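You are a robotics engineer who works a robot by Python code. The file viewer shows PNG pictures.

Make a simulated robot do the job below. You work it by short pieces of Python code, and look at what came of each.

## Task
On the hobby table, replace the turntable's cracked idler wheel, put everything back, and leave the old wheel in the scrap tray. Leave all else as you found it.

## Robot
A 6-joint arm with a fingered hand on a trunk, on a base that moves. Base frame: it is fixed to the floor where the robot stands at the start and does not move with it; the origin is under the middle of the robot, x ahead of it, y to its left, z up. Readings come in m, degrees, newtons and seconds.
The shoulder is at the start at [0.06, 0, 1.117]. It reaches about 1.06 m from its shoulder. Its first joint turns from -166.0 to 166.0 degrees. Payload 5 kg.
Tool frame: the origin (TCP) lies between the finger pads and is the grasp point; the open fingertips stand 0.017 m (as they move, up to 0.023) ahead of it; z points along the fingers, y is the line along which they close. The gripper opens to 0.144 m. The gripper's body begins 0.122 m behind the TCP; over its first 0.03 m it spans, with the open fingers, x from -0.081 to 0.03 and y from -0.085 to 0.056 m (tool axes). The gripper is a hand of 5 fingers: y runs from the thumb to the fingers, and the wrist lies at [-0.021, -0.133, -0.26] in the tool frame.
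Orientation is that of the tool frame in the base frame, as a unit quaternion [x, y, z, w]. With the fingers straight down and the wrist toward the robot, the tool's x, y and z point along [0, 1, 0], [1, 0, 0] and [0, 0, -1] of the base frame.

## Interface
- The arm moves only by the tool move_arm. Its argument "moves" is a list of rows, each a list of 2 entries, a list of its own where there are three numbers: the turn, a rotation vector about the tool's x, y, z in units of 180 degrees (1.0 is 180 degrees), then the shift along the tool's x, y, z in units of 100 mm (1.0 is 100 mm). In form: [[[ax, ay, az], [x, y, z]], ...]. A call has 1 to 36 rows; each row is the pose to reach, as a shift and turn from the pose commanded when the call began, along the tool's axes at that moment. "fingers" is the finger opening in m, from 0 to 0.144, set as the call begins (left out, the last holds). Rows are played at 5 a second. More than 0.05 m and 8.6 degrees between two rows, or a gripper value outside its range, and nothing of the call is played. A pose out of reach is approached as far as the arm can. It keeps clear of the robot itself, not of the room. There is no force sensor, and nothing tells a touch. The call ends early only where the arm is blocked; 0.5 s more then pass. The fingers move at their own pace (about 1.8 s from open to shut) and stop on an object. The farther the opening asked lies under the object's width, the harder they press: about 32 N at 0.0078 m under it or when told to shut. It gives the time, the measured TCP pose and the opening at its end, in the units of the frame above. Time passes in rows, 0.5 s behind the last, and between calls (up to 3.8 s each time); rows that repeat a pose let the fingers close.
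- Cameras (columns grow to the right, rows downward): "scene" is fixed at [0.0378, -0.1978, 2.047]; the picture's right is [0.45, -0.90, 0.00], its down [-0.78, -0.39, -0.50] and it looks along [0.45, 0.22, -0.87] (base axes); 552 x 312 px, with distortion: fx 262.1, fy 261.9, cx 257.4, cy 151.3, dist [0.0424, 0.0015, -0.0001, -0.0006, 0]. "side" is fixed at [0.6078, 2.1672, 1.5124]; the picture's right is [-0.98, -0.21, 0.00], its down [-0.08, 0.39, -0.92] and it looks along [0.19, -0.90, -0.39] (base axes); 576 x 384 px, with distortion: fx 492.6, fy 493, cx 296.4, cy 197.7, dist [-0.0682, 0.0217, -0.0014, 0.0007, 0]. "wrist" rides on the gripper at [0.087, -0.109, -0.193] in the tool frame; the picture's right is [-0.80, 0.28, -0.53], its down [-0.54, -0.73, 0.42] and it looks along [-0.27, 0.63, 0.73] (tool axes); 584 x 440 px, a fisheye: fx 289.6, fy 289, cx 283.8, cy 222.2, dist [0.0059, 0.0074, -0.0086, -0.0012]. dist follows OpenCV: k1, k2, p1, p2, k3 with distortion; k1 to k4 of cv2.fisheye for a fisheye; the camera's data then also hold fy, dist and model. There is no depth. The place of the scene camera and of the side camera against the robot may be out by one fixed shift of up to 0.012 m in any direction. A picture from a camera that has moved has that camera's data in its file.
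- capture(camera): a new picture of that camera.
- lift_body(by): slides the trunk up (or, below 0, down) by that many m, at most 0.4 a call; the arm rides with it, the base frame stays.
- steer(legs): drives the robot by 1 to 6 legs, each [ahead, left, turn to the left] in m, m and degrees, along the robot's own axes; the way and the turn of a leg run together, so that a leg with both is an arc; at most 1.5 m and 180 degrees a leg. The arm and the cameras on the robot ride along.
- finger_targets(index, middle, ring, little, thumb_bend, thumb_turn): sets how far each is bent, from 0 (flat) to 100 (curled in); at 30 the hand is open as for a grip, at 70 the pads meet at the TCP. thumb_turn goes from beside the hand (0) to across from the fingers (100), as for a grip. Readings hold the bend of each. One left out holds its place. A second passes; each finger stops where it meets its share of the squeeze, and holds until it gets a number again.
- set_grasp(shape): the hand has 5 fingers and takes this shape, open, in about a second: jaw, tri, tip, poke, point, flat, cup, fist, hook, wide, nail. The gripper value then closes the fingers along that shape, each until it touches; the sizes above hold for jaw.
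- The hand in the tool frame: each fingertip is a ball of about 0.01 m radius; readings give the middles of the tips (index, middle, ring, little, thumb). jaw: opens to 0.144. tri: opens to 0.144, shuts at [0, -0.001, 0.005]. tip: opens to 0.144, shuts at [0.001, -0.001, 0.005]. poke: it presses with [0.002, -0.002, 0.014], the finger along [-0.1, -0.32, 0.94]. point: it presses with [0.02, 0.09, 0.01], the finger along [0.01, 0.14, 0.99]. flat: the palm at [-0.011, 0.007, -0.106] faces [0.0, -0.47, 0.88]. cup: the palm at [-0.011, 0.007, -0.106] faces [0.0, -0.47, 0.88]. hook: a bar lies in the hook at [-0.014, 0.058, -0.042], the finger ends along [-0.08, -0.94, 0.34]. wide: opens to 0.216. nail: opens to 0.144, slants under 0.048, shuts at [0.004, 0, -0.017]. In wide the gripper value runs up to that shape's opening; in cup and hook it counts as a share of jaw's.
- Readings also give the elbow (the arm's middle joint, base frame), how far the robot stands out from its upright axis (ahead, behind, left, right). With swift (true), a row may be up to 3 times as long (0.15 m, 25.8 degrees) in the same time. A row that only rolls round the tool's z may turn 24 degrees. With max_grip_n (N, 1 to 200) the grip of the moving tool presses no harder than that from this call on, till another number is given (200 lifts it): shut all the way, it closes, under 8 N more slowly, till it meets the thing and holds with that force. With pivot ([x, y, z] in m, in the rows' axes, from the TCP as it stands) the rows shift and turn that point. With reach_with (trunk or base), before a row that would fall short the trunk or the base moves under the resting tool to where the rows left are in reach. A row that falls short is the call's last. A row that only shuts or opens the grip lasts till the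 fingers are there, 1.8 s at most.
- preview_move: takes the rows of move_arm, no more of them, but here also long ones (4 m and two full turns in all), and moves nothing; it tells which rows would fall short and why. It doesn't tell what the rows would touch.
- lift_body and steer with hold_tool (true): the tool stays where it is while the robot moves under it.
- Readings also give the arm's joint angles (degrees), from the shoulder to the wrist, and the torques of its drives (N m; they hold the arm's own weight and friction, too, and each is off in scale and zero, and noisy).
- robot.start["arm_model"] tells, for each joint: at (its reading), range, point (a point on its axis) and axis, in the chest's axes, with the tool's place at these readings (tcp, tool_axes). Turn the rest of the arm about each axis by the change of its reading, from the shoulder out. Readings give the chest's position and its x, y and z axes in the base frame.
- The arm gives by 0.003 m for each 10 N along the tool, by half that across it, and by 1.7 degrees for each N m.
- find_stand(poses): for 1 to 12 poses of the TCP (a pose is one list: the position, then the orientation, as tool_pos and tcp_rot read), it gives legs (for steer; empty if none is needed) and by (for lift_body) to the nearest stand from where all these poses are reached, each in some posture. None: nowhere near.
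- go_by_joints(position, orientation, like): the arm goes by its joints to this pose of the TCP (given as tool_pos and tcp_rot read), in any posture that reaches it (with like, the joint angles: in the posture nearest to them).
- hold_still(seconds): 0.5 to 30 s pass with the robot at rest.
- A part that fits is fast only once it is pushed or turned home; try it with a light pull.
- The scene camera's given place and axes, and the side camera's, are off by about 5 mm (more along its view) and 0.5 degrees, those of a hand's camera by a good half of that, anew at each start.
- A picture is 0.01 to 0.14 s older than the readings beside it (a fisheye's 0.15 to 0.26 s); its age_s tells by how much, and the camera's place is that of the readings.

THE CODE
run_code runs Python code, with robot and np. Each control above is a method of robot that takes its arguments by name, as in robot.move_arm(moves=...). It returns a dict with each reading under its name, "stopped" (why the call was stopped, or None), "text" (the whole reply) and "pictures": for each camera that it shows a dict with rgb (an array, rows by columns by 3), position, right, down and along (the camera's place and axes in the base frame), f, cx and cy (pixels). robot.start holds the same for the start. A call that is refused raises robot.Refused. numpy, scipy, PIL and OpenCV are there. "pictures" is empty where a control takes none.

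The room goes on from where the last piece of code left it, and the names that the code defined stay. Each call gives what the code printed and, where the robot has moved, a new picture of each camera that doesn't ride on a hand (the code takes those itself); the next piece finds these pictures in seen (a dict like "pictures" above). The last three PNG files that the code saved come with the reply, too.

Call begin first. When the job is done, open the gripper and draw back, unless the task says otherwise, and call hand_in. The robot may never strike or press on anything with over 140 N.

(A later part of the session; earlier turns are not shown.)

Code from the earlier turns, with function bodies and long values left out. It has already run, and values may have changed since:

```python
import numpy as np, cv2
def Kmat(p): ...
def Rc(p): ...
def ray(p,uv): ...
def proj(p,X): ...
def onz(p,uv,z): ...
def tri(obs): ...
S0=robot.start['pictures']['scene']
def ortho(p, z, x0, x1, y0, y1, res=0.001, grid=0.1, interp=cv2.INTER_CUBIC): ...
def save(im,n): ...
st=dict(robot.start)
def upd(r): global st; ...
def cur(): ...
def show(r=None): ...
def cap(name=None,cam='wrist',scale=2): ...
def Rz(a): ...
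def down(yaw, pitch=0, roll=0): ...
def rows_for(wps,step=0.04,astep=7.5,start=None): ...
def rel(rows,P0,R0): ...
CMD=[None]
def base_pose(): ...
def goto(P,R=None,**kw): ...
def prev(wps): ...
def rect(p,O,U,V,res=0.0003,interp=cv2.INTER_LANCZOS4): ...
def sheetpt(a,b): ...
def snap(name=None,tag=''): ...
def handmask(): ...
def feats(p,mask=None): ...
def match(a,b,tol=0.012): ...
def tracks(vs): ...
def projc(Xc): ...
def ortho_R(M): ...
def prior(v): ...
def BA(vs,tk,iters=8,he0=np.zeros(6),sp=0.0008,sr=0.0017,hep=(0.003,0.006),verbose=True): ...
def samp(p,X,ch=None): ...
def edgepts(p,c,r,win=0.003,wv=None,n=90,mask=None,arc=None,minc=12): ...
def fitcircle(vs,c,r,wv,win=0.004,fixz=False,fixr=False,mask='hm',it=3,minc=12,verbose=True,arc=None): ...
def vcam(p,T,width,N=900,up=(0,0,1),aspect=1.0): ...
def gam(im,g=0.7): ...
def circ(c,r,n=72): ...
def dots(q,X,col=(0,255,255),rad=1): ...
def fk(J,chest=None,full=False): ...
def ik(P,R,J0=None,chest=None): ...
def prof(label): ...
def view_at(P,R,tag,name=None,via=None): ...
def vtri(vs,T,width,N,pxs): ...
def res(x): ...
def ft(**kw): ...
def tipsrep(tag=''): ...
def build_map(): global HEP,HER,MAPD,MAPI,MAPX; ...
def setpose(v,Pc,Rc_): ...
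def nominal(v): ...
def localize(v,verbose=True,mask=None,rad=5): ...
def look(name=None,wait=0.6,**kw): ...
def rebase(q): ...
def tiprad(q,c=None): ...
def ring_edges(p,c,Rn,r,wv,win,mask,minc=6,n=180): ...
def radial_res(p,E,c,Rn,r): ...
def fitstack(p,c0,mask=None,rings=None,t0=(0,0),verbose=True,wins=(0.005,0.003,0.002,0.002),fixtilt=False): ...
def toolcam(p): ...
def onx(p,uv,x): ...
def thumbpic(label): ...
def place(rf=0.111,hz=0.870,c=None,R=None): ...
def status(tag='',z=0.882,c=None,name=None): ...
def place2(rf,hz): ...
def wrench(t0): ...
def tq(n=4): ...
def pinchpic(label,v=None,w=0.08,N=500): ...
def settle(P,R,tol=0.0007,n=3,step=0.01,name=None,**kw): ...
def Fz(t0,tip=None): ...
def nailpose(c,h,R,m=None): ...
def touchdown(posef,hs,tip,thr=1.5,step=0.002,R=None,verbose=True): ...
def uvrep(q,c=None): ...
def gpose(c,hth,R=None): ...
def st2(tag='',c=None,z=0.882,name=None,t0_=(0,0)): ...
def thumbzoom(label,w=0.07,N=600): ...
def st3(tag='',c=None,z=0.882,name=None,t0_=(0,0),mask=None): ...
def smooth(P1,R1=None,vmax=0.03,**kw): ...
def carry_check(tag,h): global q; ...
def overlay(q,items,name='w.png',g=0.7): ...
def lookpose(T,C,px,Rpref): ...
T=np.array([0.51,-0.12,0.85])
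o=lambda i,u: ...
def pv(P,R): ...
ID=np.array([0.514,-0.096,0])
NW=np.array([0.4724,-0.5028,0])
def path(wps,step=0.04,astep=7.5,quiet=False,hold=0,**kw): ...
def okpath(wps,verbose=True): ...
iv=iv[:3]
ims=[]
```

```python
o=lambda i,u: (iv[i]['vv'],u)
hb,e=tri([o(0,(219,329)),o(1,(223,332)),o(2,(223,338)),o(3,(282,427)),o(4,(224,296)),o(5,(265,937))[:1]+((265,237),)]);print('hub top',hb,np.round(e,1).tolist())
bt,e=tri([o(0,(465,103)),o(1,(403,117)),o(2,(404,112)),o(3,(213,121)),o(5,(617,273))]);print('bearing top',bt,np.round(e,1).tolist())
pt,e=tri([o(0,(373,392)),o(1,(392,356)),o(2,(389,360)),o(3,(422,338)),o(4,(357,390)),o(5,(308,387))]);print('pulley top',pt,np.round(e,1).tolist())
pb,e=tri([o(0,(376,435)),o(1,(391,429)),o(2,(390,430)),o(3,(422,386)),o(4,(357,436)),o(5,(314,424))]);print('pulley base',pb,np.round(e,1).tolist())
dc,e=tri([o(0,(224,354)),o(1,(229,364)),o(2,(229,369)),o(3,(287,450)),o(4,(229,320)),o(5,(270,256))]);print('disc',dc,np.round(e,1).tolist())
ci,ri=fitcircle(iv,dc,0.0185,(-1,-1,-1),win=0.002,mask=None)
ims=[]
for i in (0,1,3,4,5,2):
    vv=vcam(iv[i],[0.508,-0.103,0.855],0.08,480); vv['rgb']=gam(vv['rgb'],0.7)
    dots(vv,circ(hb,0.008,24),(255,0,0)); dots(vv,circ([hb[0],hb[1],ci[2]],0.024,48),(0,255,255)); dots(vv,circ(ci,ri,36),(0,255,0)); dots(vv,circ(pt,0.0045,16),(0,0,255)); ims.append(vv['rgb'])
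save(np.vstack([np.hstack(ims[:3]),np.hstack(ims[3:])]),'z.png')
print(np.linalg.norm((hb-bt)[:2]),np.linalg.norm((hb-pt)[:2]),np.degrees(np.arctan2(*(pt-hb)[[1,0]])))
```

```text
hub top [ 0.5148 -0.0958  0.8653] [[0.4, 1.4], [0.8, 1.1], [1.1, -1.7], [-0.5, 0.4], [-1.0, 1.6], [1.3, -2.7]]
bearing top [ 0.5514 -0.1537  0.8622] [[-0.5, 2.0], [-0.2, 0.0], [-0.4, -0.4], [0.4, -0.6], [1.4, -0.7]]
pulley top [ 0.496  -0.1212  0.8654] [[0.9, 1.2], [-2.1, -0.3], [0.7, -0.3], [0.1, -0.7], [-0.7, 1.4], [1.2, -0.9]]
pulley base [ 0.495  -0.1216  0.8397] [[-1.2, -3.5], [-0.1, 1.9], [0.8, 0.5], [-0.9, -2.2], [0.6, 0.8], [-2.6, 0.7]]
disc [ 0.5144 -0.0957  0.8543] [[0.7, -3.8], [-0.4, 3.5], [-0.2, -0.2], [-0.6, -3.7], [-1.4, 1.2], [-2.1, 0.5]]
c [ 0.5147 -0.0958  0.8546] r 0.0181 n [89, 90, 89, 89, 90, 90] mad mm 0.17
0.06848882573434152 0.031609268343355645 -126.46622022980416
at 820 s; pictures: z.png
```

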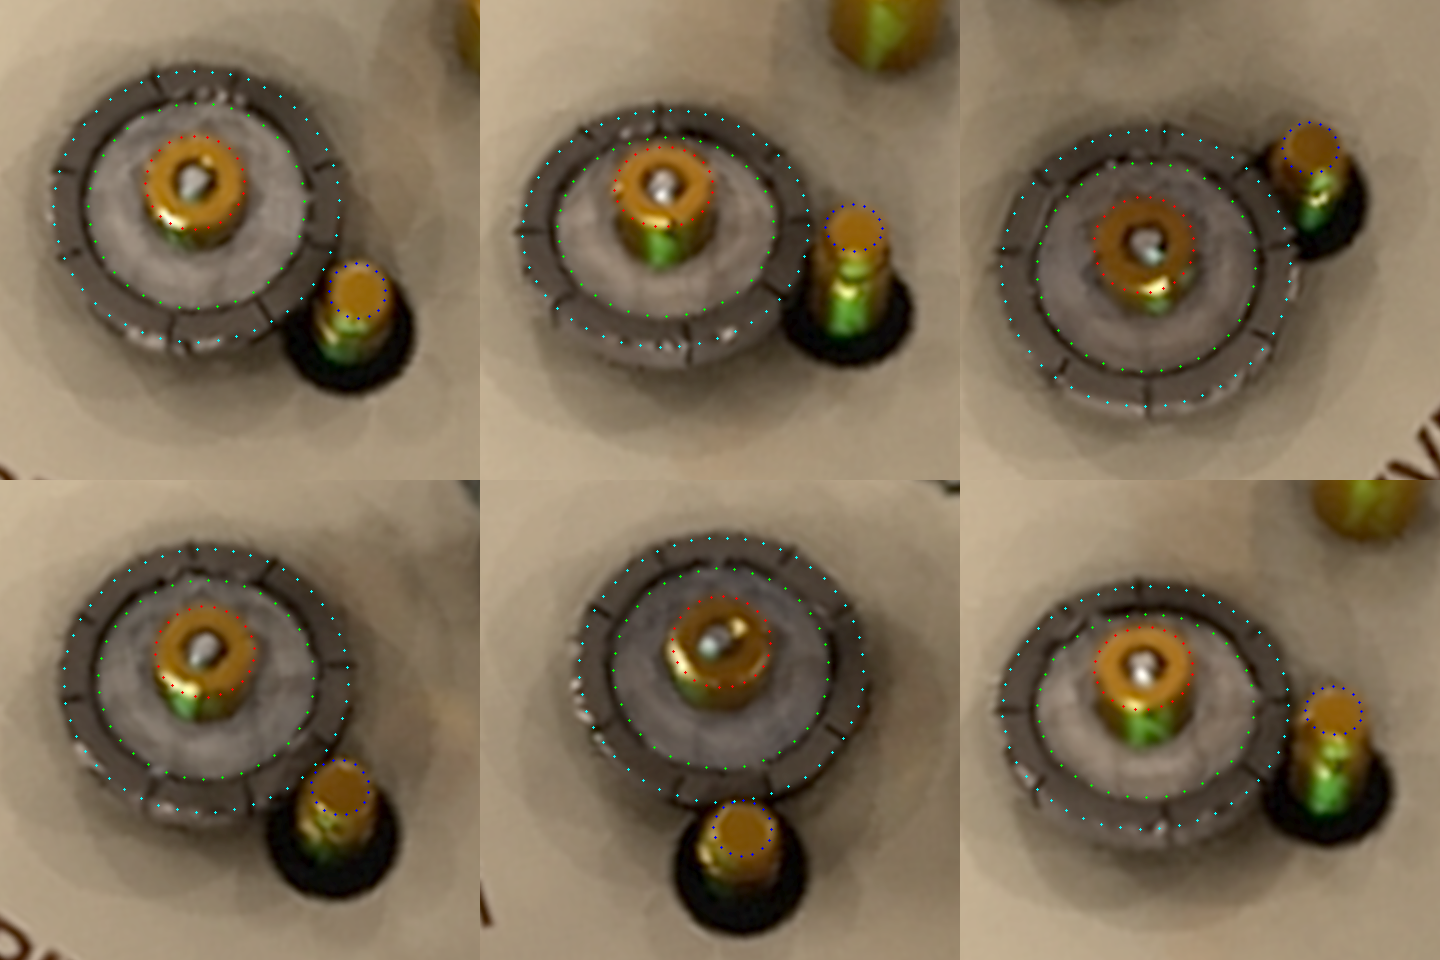

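```python
ID=np.array([0.5147,-0.0958,0]); BR=np.array([0.5514,-0.1537,0]); PU=np.array([0.4957,-0.1213,0])
Ri=down(0,0,0)
wp=[(np.array([0.55,-0.10,0.935]),down(40,0,0)),(ID+[0,0,0.925],Ri)]
print(okpath(wp+[(ID+[0,0,0.855],Ri)]))
path(wp,step=0.03,astep=7,hold=1)
upd(robot.set_grasp(shape='tri'))
for w in (0.064,0.056,0.05,0.044):
    goto(ID+[0,0,0.925],Ri,hold=4,quiet=True,fingers=w,max_grip_n=10); print(w,st['width'],st['fingertips'])
goto(ID+[0,0,0.925],Ri,hold=2,quiet=True,fingers=0.062)
q=look(); overlay(q,[])
```

```text
True
t 822 pos [ 0.5135 -0.0948  0.926 ] err mm [-1.2  1.   1. ] deg [ 0.32 -0.32 -0.  ] w 0.0127 J [19.0, -20.5, 0.0, 123.3, 4.4, 48.7, -41.1]
0.064 0.0637 [[0.0117, 0.0418, 0.0052], [-0.0119, 0.042, 0.0063], [-0.0361, -0.0104, -0.0779], [-0.0518, -0.0121, -0.0881], [0.0006, -0.0447, 0.0039]]
0.056 0.0566 [[0.013, 0.0376, 0.006], [-0.0134, 0.0382, 0.0061], [-0.0362, -0.0098, -0.0789], [-0.0518, -0.0121, -0.0881], [0.0003, -0.0392, 0.0032]]
0.05 0.0487 [[0.0117, 0.0349, 0.0059], [-0.0128, 0.0349, 0.0058], [-0.0351, -0.0107, -0.0789], [-0.0507, -0.0117, -0.0878], [-0.0001, -0.0355, 0.0039]]
0.044 0.0445 [[0.0119, 0.0322, 0.0049], [-0.0129, 0.0312, 0.0065], [-0.0351, -0.0097, -0.0781], [-0.0512, -0.0106, -0.0886], [-0.0003, -0.0335, 0.0041]]
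loc n 600 inl 491 med 0.30 shift mm [-0.3 -0.  -0.7] tcp [ 0.5137 -0.0958  0.9257] vs cmd mm [-1.  -0.   0.7] deg [ 0.2  -0.37  0.24]
at 832 s; pictures: scene, side, w.png
```

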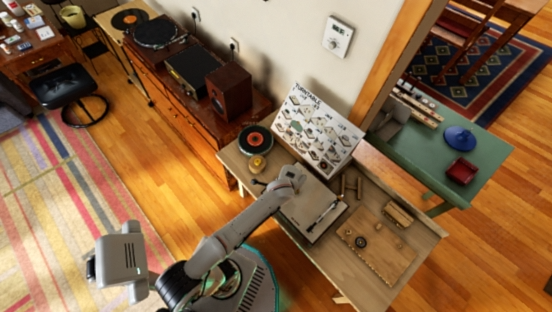

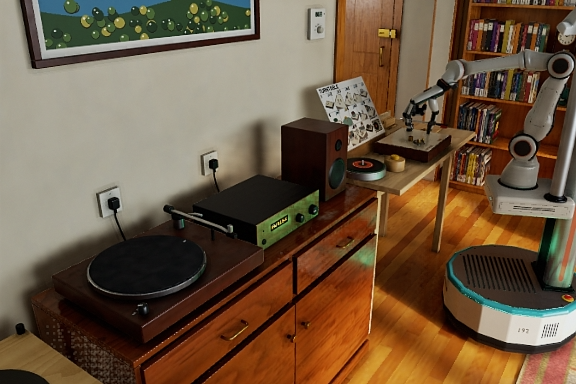

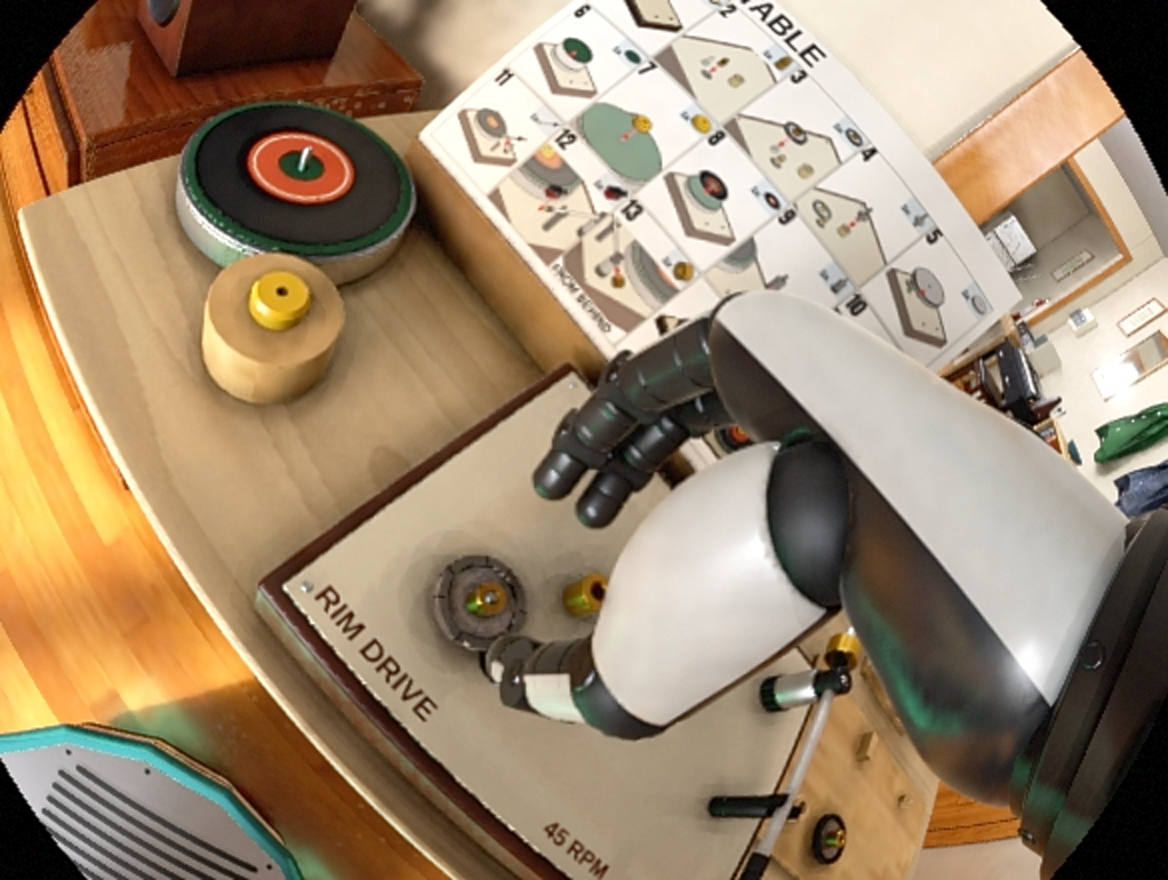

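```python
Ri=down(0,1.5,0); midT=np.array([0,0.001,0.005])
q=settle(nailpose(ID,0.878,Ri,midT),Ri,tol=0.0006,step=0.012)
t0=tq(2)
for h in (0.865,0.858,0.855,0.853):
    goto(nailpose(ID,h,Ri,midT),Ri,step=0.004,quiet=True); tq(2); F=Fz(t0,midT); q=look(wait=0,verbose=False)
    tw=q['T'][0]+q['T'][1].apply(q['tips'])
    print(h,F,((q['T'][0]-base_pose()[0])*1000).round(1),((tw[[0,1,4]]-ID)*1000).round(1).tolist())
    if F[2]>2: break
def zoomq(q,c,w=0.11,N=700,g=0.6):
    vv=vcam(q,c,w,N); vv['rgb']=gam(vv['rgb'],g); return vv
save(zoomq(q,ID+[0,0,0.855])['rgb'],'z.png')
```

```text
settle err mm [-1.6 -0.7  1.2] deg [ 0.15  0.29 -0.22]
  settle err mm [ 0.   0.2 -0.5] deg [ 0.05 -0.38  0.32]
  settle err mm [0.  0.1 0.5] deg [-0.09  0.11 -0.16]
0.865 [ 1.2 -0.6 -0.6] [ 0.5  1.2 -0.4] [[40.3, 13.5, 866.2], [40.4, -11.8, 865.4], [-43.1, 1.1, 864.0]]
0.858 [ 1.5 -0.5 -0.9] [0.3 1.4 0.3] [[40.1, 13.7, 859.8], [40.3, -11.6, 859.1], [-43.3, 1.4, 857.6]]
0.855 [ 1.9 -0.7 -1. ] [0.2 1.1 0.2] [[40.0, 13.3, 856.7], [40.2, -12.0, 856.0], [-43.4, 1.0, 854.5]]
0.853 [ 3.5 -1.6  0. ] [0.6 0.9 0.8] [[40.4, 13.1, 855.3], [40.5, -12.2, 854.5], [-42.9, 1.5, 851.9]]
at 845 s; pictures: scene, side, z.png
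```

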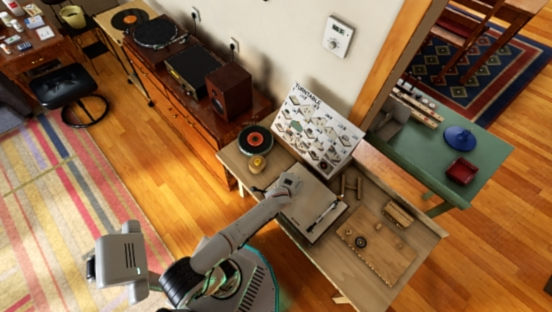

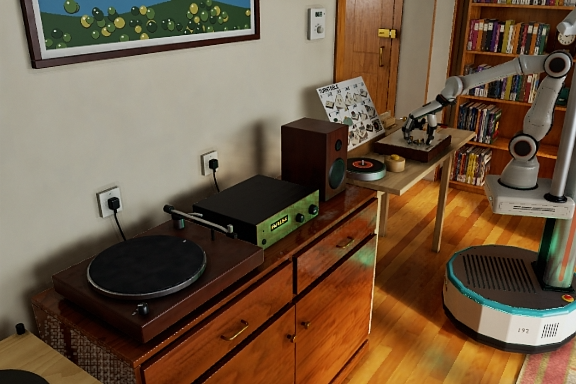

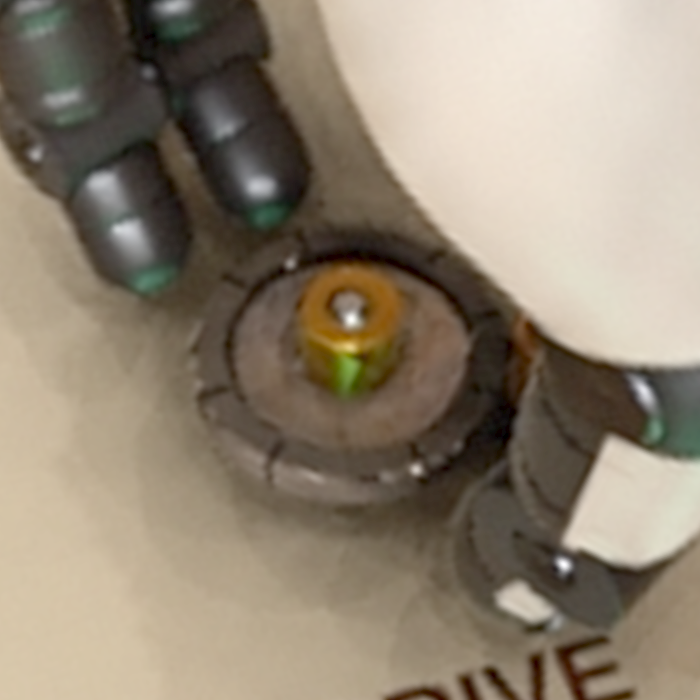

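```python
Ri=down(0,-1,0)
ID2=ID+[0.0003,-0.0008,0]
def rep(tag,c,m=None):
    tq(2); F=Fz(t0,midT if m is None else m); q=look(wait=0,verbose=False); tw=q['T'][0]+q['T'][1].apply(q['tips'])
    print(tag,'F',F,'dev',((q['T'][0]-base_pose()[0])*1000).round(1),'w',st['width'],((tw[[0,1,4]]-c)*1000).round(1).tolist()); return q
goto(nailpose(ID2,0.8525,Ri,midT),Ri,step=0.002,astep=1,quiet=True); q=rep('lvl',ID)
goto(nailpose(ID2,0.8525,Ri,midT),Ri,hold=6,quiet=True,fingers=0.03,max_grip_n=5); q=rep('5N',ID)
a=zoomq(q,ID+[0,0,0.855])['rgb']
goto(nailpose(ID2,0.8525,Ri,midT),Ri,hold=3,quiet=True,max_grip_n=12); q=rep('12N',ID)
save(np.hstack([a,zoomq(q,ID+[0,0,0.855])['rgb']]),'z.png')
```

```text
lvl F [ 3.6 -0.5 -0.8] dev [-0.3  1.7  0.3] w 0.0635 [[39.8, 13.1, 852.8], [39.8, -11.4, 851.5], [-43.9, 1.4, 854.1]]
5N F [ 4.4 -1.6 -0.3] dev [-0.1  1.7  0.4] w 0.044 [[30.2, 12.9, 851.2], [31.5, -11.2, 851.5], [-34.6, 0.9, 854.3]]
12N F [ 4.2 -2.  -1.2] dev [-0.2  1.9  0.3] w 0.0432 [[28.6, 12.8, 851.9], [30.1, -11.8, 852.5], [-33.6, 2.6, 854.5]]
at 852 s; pictures: scene, side, z.png
```

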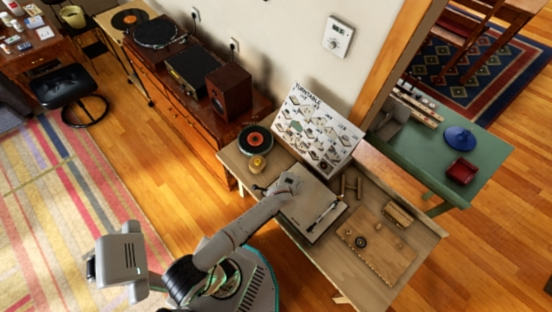

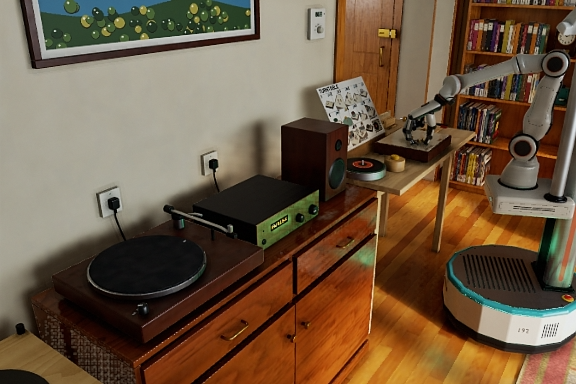

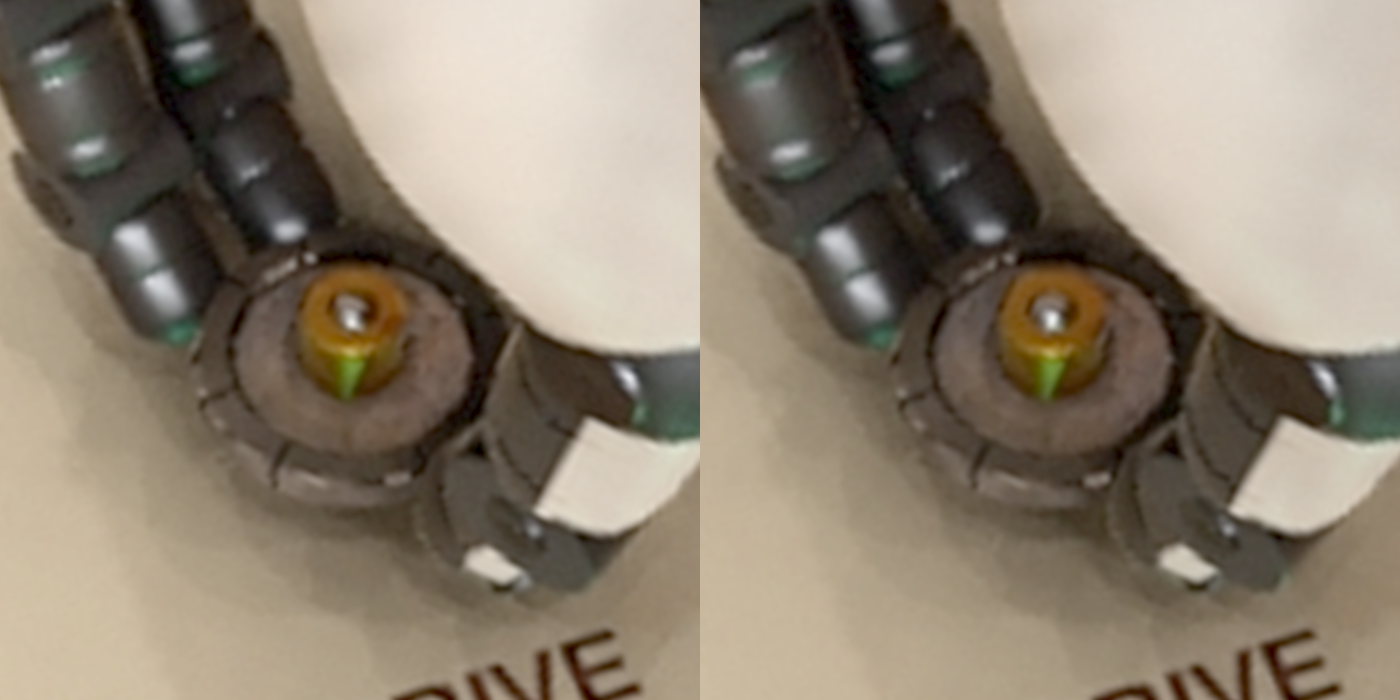

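```python
t0=tq(2); ims=[]; ilog=[(0.8525,q)]
for h in (0.8545,0.858,0.864,0.872,0.882):
    goto(nailpose(ID2,h,Ri,midT),Ri,step=0.001,quiet=True); q=rep('h%.4f'%h,ID); ilog.append((h,q))
    ims.append(zoomq(q,ID+[0,0,0.86],N=480)['rgb'])
    F=Fz(t0,midT)
    if F[2]<-8 or st['width']<0.038: break
while len(ims)<6: ims.append(ims[-1]*0)
save(np.vstack([np.hstack(ims[:3]),np.hstack(ims[3:])]),'z.png')
```

```text
h0.8545 F [-1.6  1.  -0.8] dev [ 0.2  1.9 -0.4] w 0.0431 [[28.9, 12.9, 853.2], [30.5, -11.7, 853.7], [-33.3, 2.7, 855.9]]
h0.8580 F [-2.2  0.9 -0.9] dev [ 0.2  1.9 -0.3] w 0.0431 [[28.9, 12.8, 856.8], [30.5, -11.8, 857.4], [-33.3, 2.6, 859.5]]
h0.8640 F [-1.2 -0.4 -0.7] dev [-0.   1.8 -0.5] w 0.0435 [[28.6, 14.0, 863.6], [30.3, -12.0, 862.2], [-33.5, 2.5, 865.2]]
h0.8720 F [-1.8  1.2 -0.9] dev [0.5 1.7 0. ] w 0.0431 [[29.2, 13.9, 872.1], [30.9, -12.1, 870.8], [-32.9, 2.5, 873.8]]
h0.8820 F [-2.5  1.2 -0.5] dev [ 0.9  1.9 -1.5] w 0.0424 [[29.2, 13.1, 880.5], [31.1, -10.7, 879.0], [-32.5, 2.6, 882.3]]
at 865 s; pictures: scene, side, z.png
```

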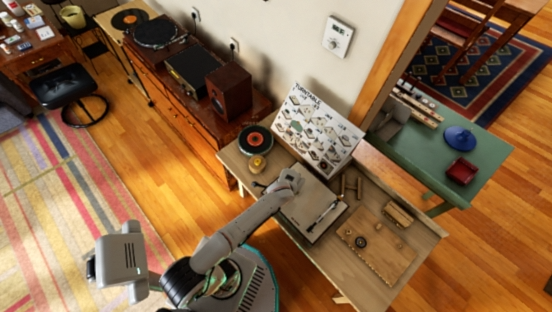

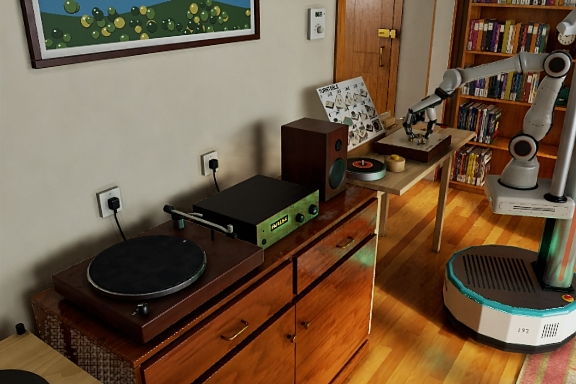

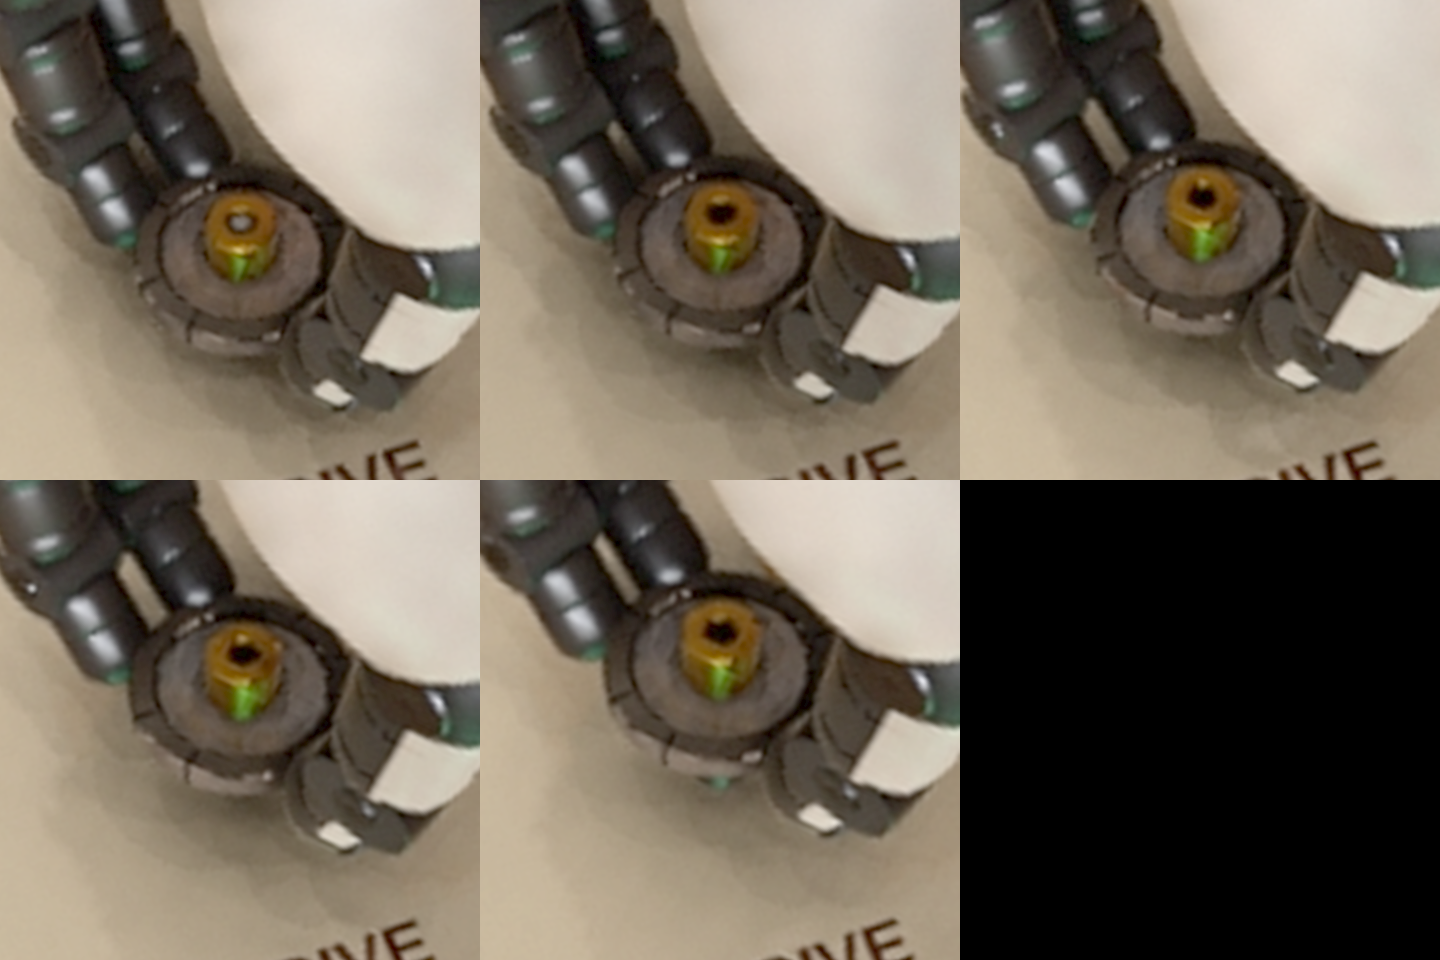

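```python
oldq=q
goto(nailpose(ID2,0.92,Ri,midT),Ri,step=0.008,quiet=True)
pv_=[]; ims=[]
for yaw,off,z in [(0,[-0.03,0.03,0],0.925),(35,[-0.04,0.03,0],0.92),(-25,[-0.04,0.04,0],0.92)]:
    R=down(yaw,0,0); P=np.array([ID[0],ID[1],z])+R.apply(off)
    if not okpath([(P,R)]): continue
    path([(P,R)],step=0.015,astep=5,hold=1,quiet=True); v=look(); pv_.append(v)
    v['vv']=zoomq(v,ID+[0,0,0.852],0.06,480,0.7); ims.append(v['vv']['rgb'])
save(np.hstack(ims),'z.png'); overlay(pv_[-1],[])
print(onz(S0,np.array([340,264.]),0.7755))
```

```text
loc n 603 inl 473 med 0.32 shift mm [ 0.4  0.4 -0.4] tcp [ 0.5453 -0.1243  0.9244] vs cmd mm [ 0.6  1.5 -0.6] deg [ 0.1  -0.06 -0.06]
loc n 262 inl 187 med 0.38 shift mm [ 0.3  0.2 -0.1] tcp [ 0.5631 -0.1106  0.9192] vs cmd mm [ 0.9  0.7 -0.8] deg [-0.16  0.21 -0.06]
loc n 776 inl 576 med 0.36 shift mm [-1.3 -0.6 -0.6] tcp [ 0.5336 -0.1479  0.9209] vs cmd mm [-0.5  1.1  0.9] deg [-0.08  0.04 -0.32]
[ 0.3386 -0.4583  0.7755]
at 875 s; pictures: scene, side, z.png, w.png
```

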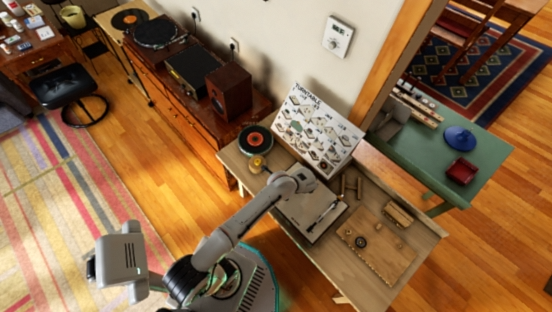

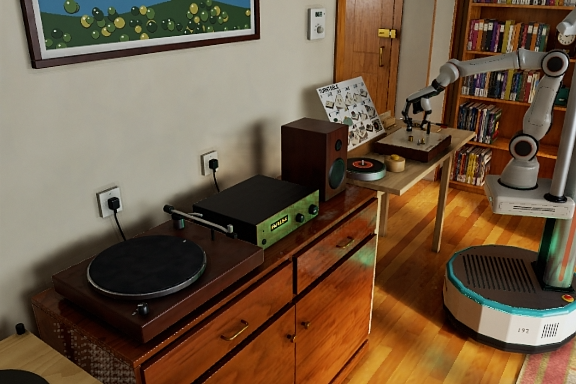

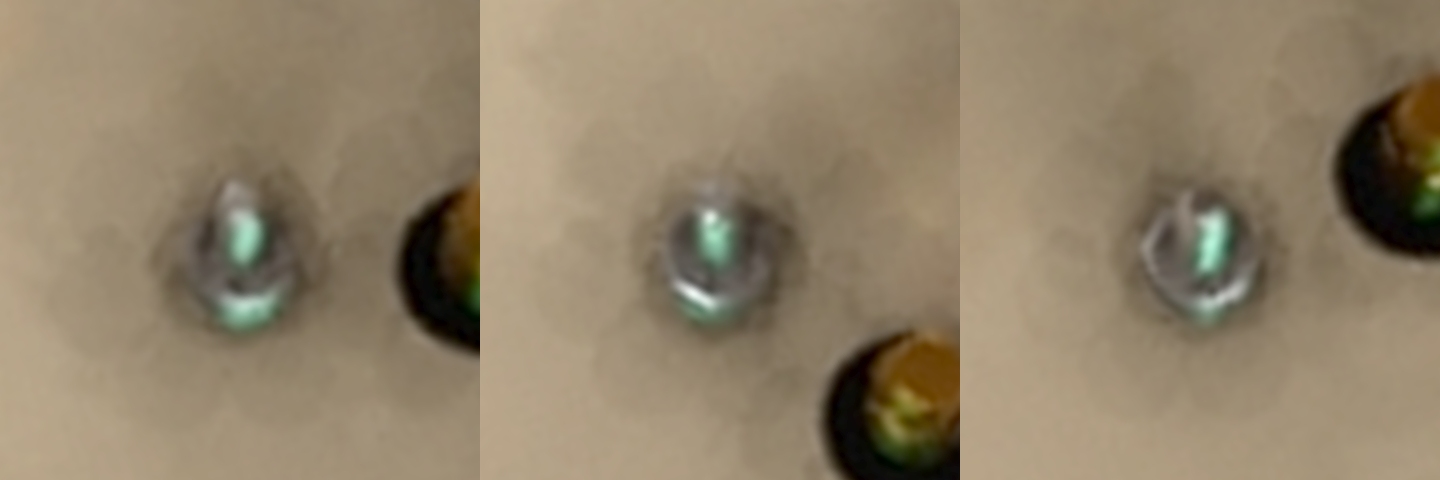

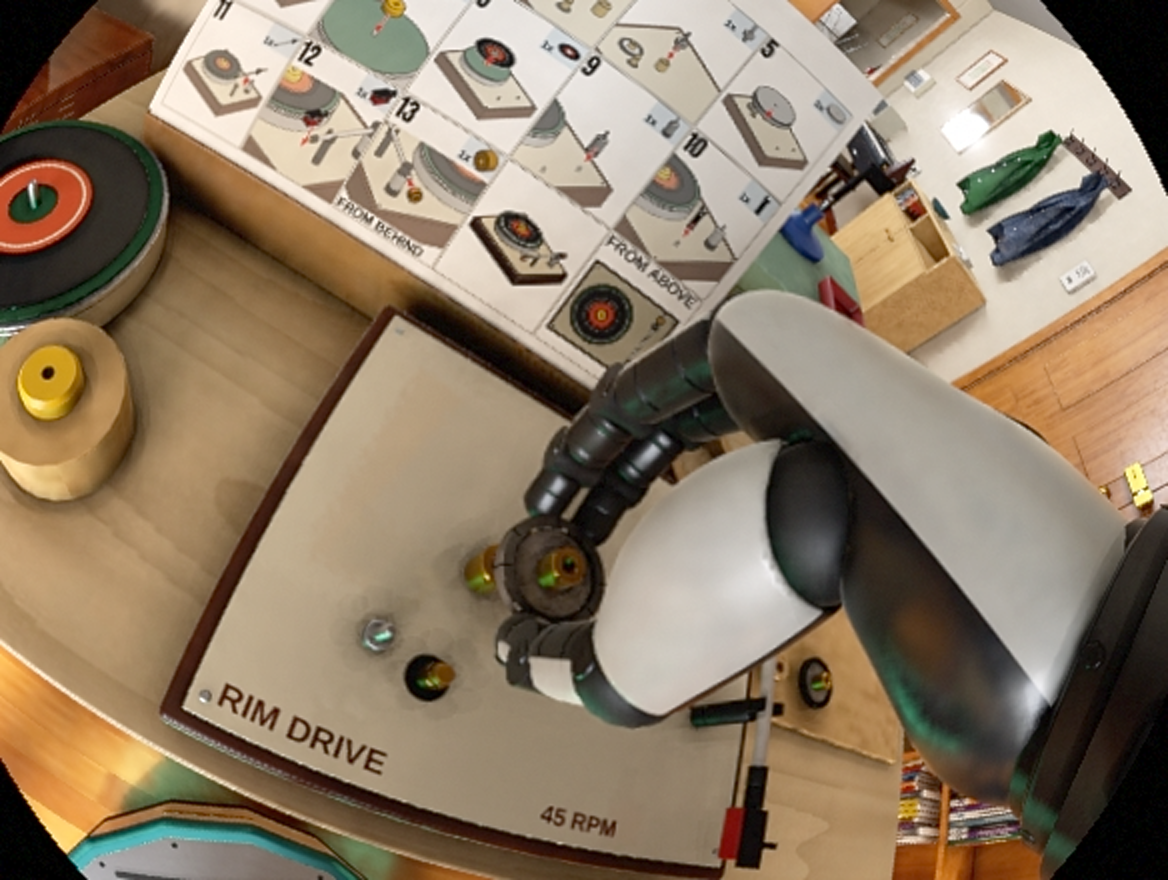

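```python
OP=np.array([0.345,-0.465,0]); Ro=down(-50,-1,0)
wp=[(np.array([0.545,-0.16,0.975]),down(-20,-1,0)),(np.array([0.49,-0.33,0.975]),down(-35,-1,0)),(np.array([0.38,-0.46,0.97]),Ro),(nailpose(OP,0.86,Ro,midT),Ro)]
ok=okpath(wp+[(nailpose(OP,0.787,Ro,midT),Ro)]); print(ok)
if ok:
    path(wp,step=0.02,astep=4,hold=1)
    q=look(); overlay(q,[(OP,0.025,0.7755,(255,0,0)),(NW,0.024,0.8,(0,255,255))])
```

```text
True
t 880 pos [ 0.343  -0.4615  0.8653] err mm [-1.4  2.8  0.3] deg [-0.06  0.1  -0.12] w 0.0425 J [64.8, -5.3, 0.0, 117.6, 6.4, 38.1, -35.4]
loc n 91 inl 53 med 0.45 shift mm [-0.2 -0.4 -0.6] tcp [ 0.3427 -0.461   0.8658] vs cmd mm [-1.7  3.3  0.8] deg [ 0.02  0.15 -0.14]
at 881 s; pictures: scene, side, w.png
```

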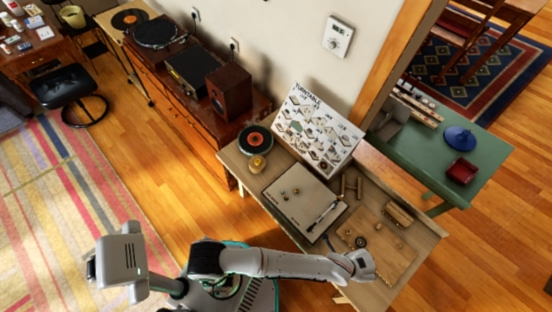

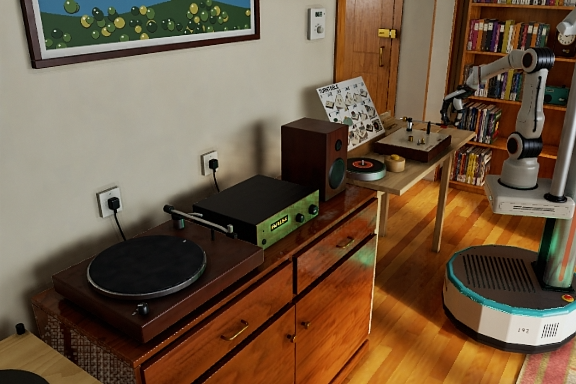

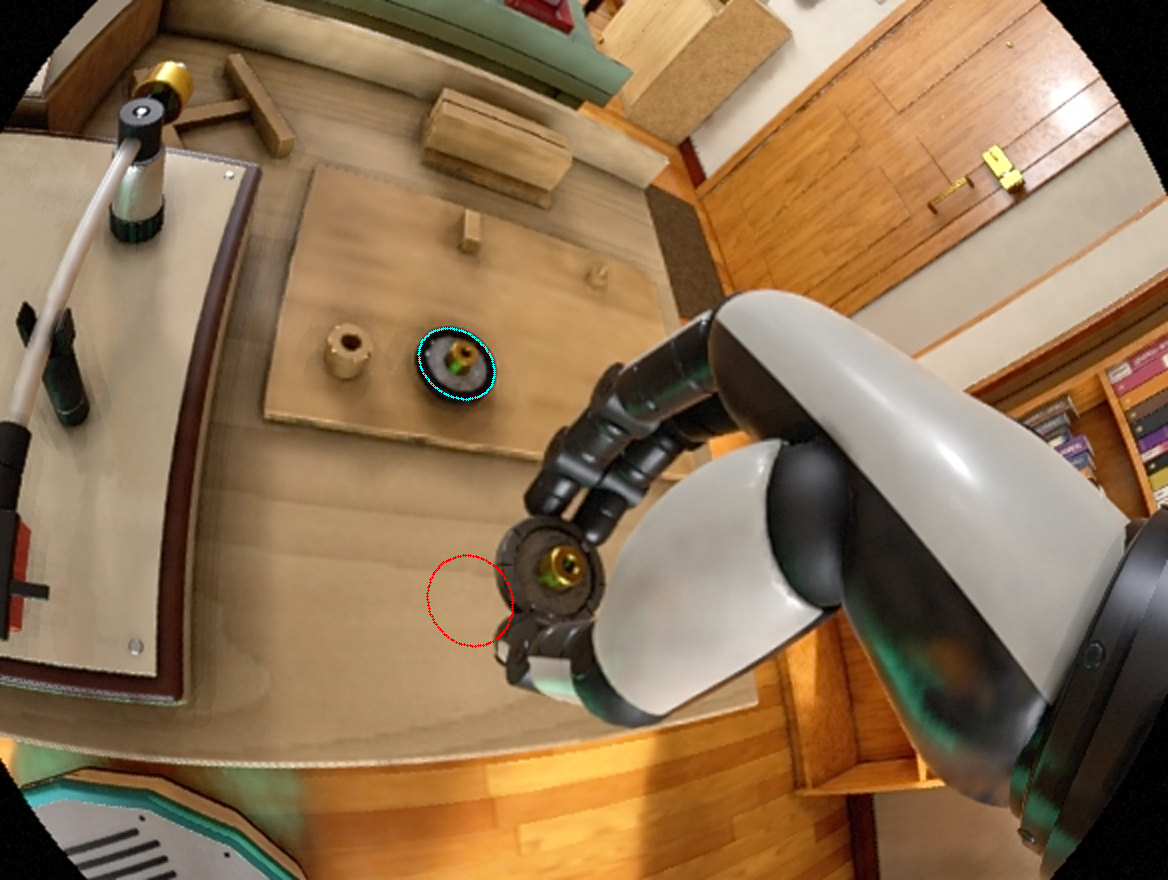

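```python
oldv=q
goto(nailpose(OP,0.80,Ro,midT),Ro,step=0.012,quiet=True); goto(nailpose(OP,0.796,Ro,midT),Ro,step=0.002,quiet=True); t0=tq(2)
for h in (0.792,0.790,0.788,0.7865,0.785,0.7835):
    goto(nailpose(OP,h,Ro,midT),Ro,step=0.002,quiet=True); q=rep('h%.4f'%h,OP)
    if Fz(t0,midT)[2]>1.5: break
a=zoomq(q,OP+[0,0,0.79],N=600)['rgb']; hO=h
save(a,'z.png')
```

```text
h0.7920 F [0.6 0.6 0.6] dev [0.4 1.9 0.2] w 0.0425 [[27.8, -11.4, 791.7], [9.7, -28.3, 791.9], [-20.7, 27.6, 794.3]]
h0.7900 F [2.8 2.  2.5] dev [-0.1  2.3  2.5] w 0.0423 [[27.3, -11.0, 792.1], [9.3, -27.9, 792.3], [-21.1, 28.1, 794.3]]
at 887 s; pictures: scene, side, z.png
```

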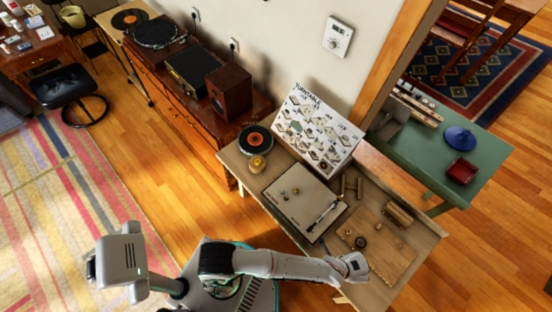

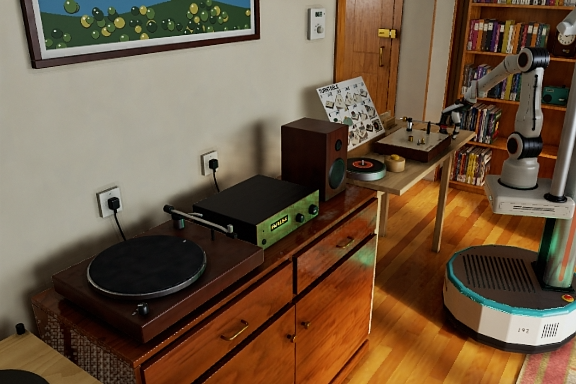

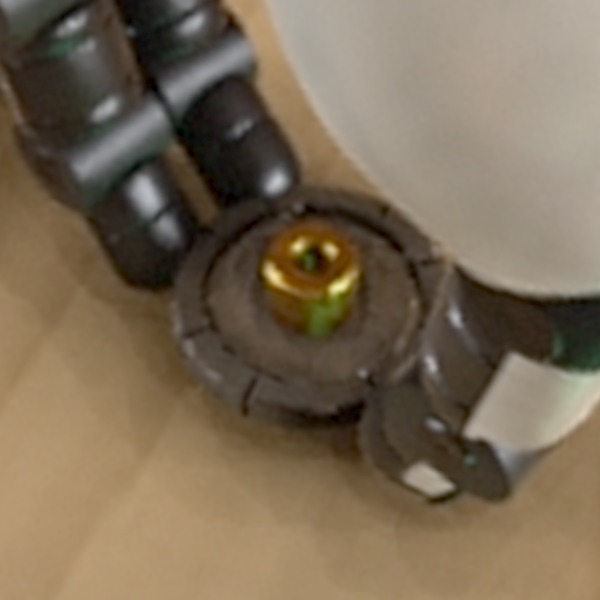

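```python
P=nailpose(OP,0.7918,Ro,midT)
goto(P,Ro,hold=2,quiet=True,max_grip_n=1); 
goto(P,Ro,hold=2,quiet=True,fingers=0.047); a=zoomq(look(wait=0,verbose=False),OP+[0,0,0.79],N=600)['rgb']
goto(P,Ro,hold=2,quiet=True,fingers=0.062,max_grip_n=8); q=rep('open',OP); b=zoomq(q,OP+[0,0,0.79],N=600)['rgb']
goto(P+[0,0,0.07],Ro,step=0.01,quiet=True)
save(np.hstack([a,b]),'z.png')
nv=[]; ims=[]
for yaw,off,z in [(-50,[-0.03,0.03,0],0.865),(-85,[-0.04,0.03,0],0.865),(-10,[-0.04,0.03,0],0.865)]:
    R=down(yaw,0,0); P=np.array([NW[0],NW[1],z])+R.apply(off)
    if not okpath([(P,R)]): continue
    path([(P,R)],step=0.02,astep=6,hold=1,quiet=True); v=look(); nv.append(v)
    v['vv']=zoomq(v,NW+[0,0,0.80],0.08,480,0.6); ims.append(v['vv']['rgb'])
save(np.hstack(ims),'n.png'); overlay(nv[-1],[])
```

```text
open F [ 0.5 -0.   1. ] dev [-0.6  3.2  1.1] w 0.0616 [[34.2, -19.0, 792.1], [15.4, -35.4, 791.0], [-28.7, 37.3, 794.0]]
loc n 121 inl 70 med 0.49 shift mm [ 0.5 -0.  -0.4] tcp [ 0.4689 -0.5425  0.8662] vs cmd mm [0.2 2.5 1.2] deg [-0.08  0.19 -0.11]
loc n 70 inl 29 med 0.89 shift mm [ 0.6 -0.2 -0.2] tcp [ 0.435  -0.5336  0.8665] vs cmd mm [-0.2  2.6  1.5] deg [ 0.1   0.11 -0.27]
loc n 69 inl 30 med 0.95 shift mm [ 0.8 -0.2  0.6] tcp [ 0.4938 -0.5458  0.8668] vs cmd mm [-1.2  1.6  1.8] deg [-0.1  -0.02 -0.12]
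at 902 s; pictures: scene, side, z.png, n.png, w.png
```

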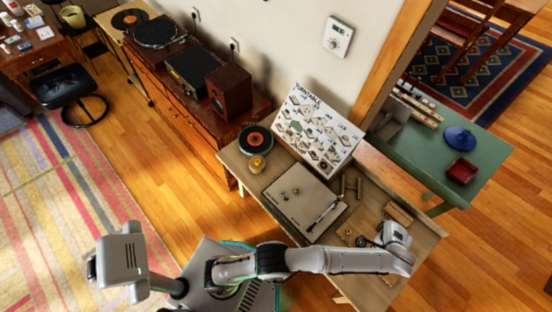

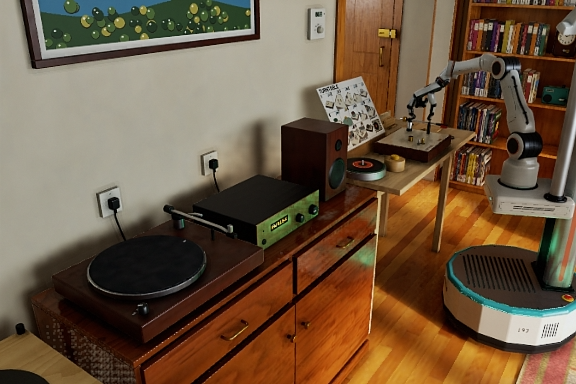

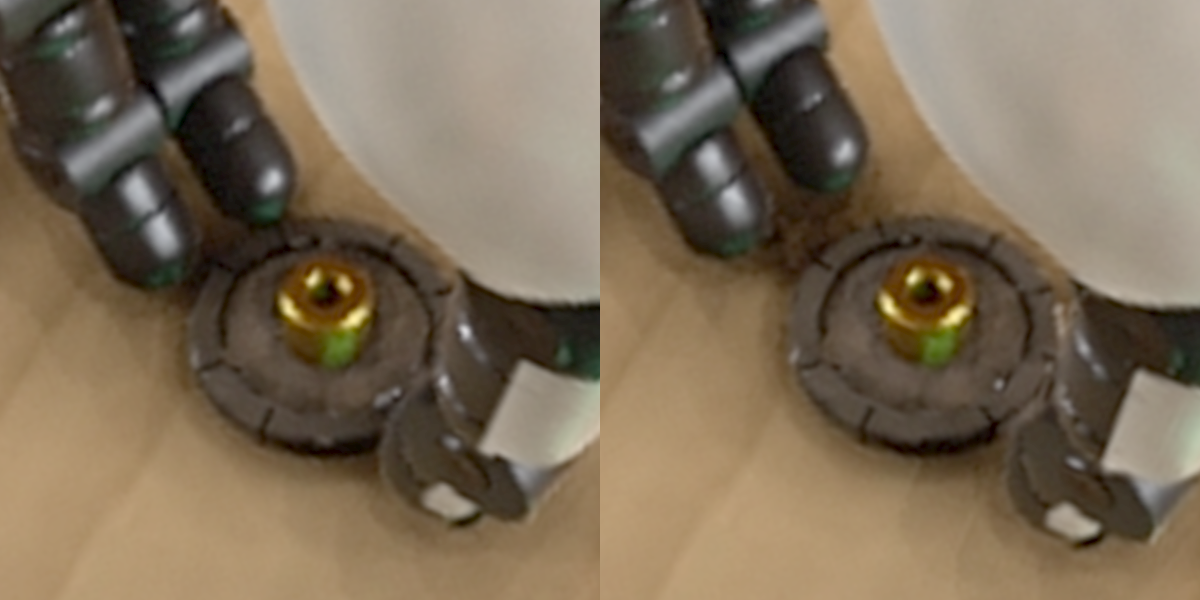

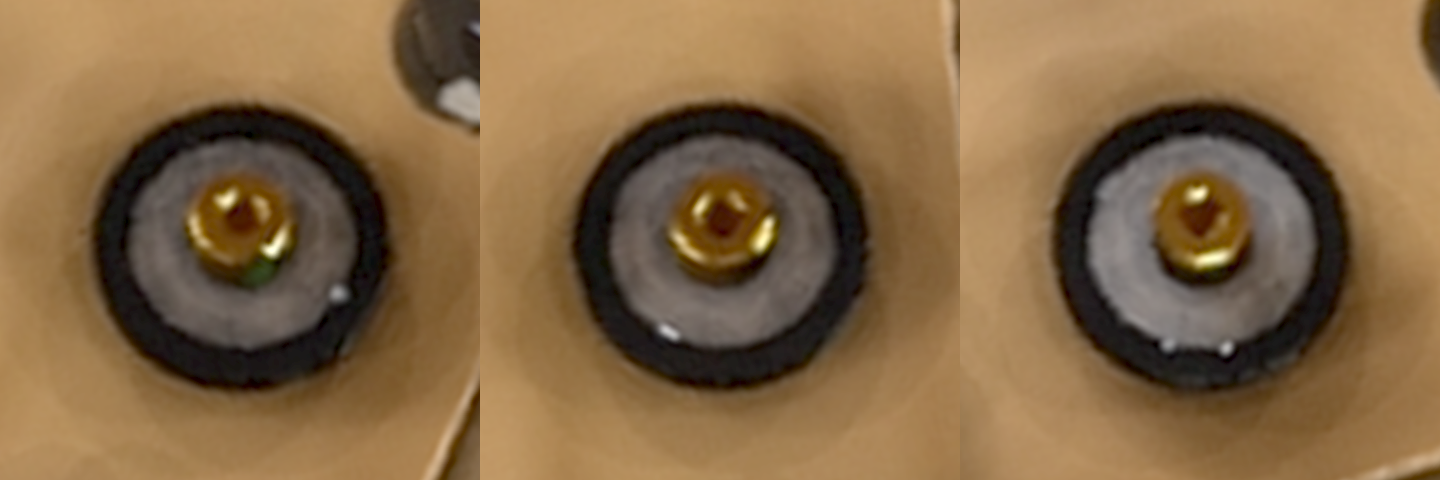

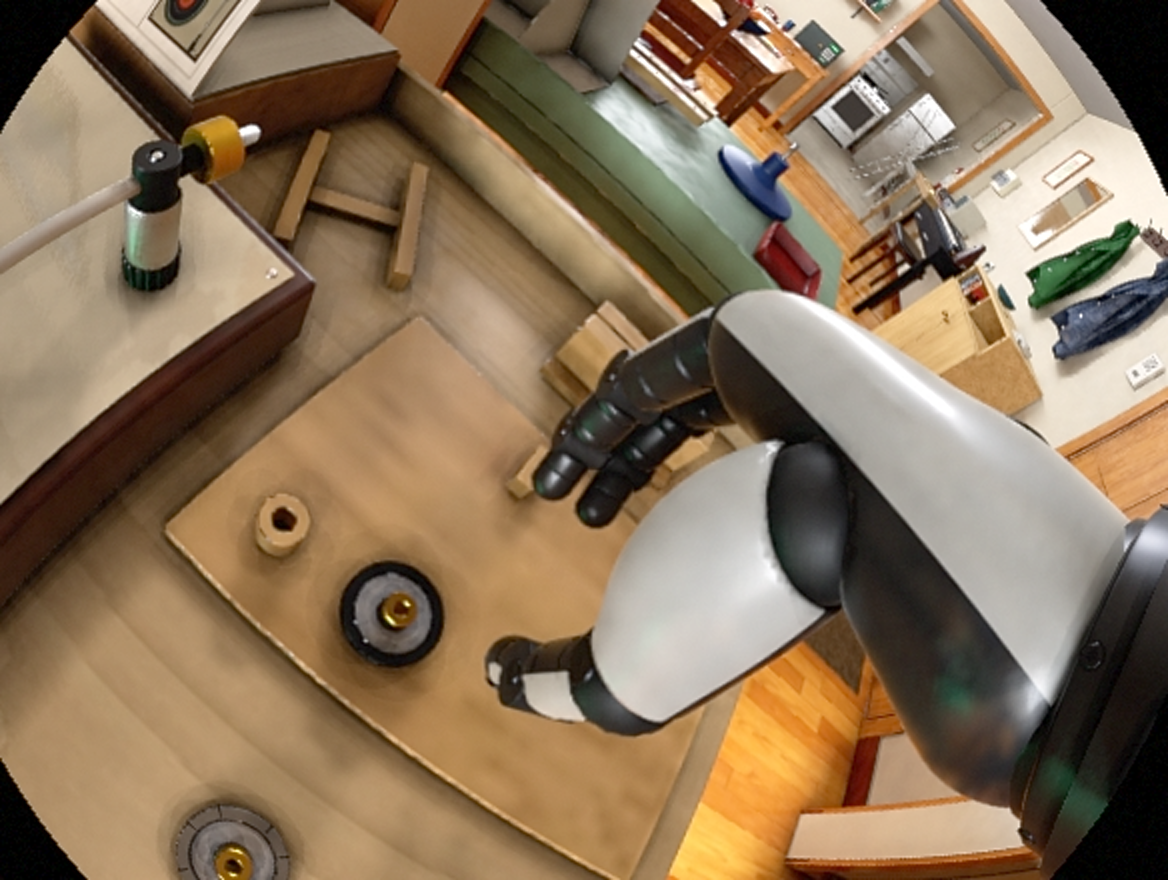

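```python
cn,rn=fitcircle(nv,NW+[0,0,0.80],0.0183,(-1,-1,-1),win=0.002,mask=None)
co,ro=fitcircle(nv,NW+[0,0,0.798],0.0245,(1,1,0),win=0.002,mask=None)
print(tri([(nv[0]['vv'],(240,212)),(nv[1]['vv'],(242,215)),(nv[2]['vv'],(238,215))]))
NW=np.r_[cn[:2],0]
Rn_=down(-35,-1,0)
print(okpath([(nailpose(NW,0.83,Rn_,midT),Rn_),(nailpose(NW,0.797,Rn_,midT),Rn_)]))
goto(nailpose(NW,0.86,Rn_,midT),Rn_,step=0.02,quiet=True)
q=settle(nailpose(NW,0.825,Rn_,midT),Rn_,tol=0.0007,step=0.012)
fitcircle([q],cn,rn,(-1,-1,-1),win=0.002,mask=None,fixz=True)
save(zoomq(q,NW+[0,0,0.805])['rgb'],'z.png')
```

```text
c [ 0.4722 -0.5028  0.8002] r 0.0184 n [90, 90, 90] mad mm 0.16
c [ 0.4722 -0.5026  0.7996] r 0.0256 n [87, 90, 89] mad mm 0.24
(array([ 0.4723, -0.5023,  0.8133]), [array([0.3, 1.2]), array([-0.2, -0.6]), array([ 0.1, -0.7])])
True
  settle err mm [-1.8  3.8  0.7] deg [-0.04  0.17 -0.04]
  settle err mm [ 0.6 -0.4 -0. ] deg [ 0.2  -0.17 -0.03]
c [ 0.4721 -0.5022  0.8002] r 0.0185 n [90] mad mm 0.19
at 906 s; pictures: scene, side, z.png
```

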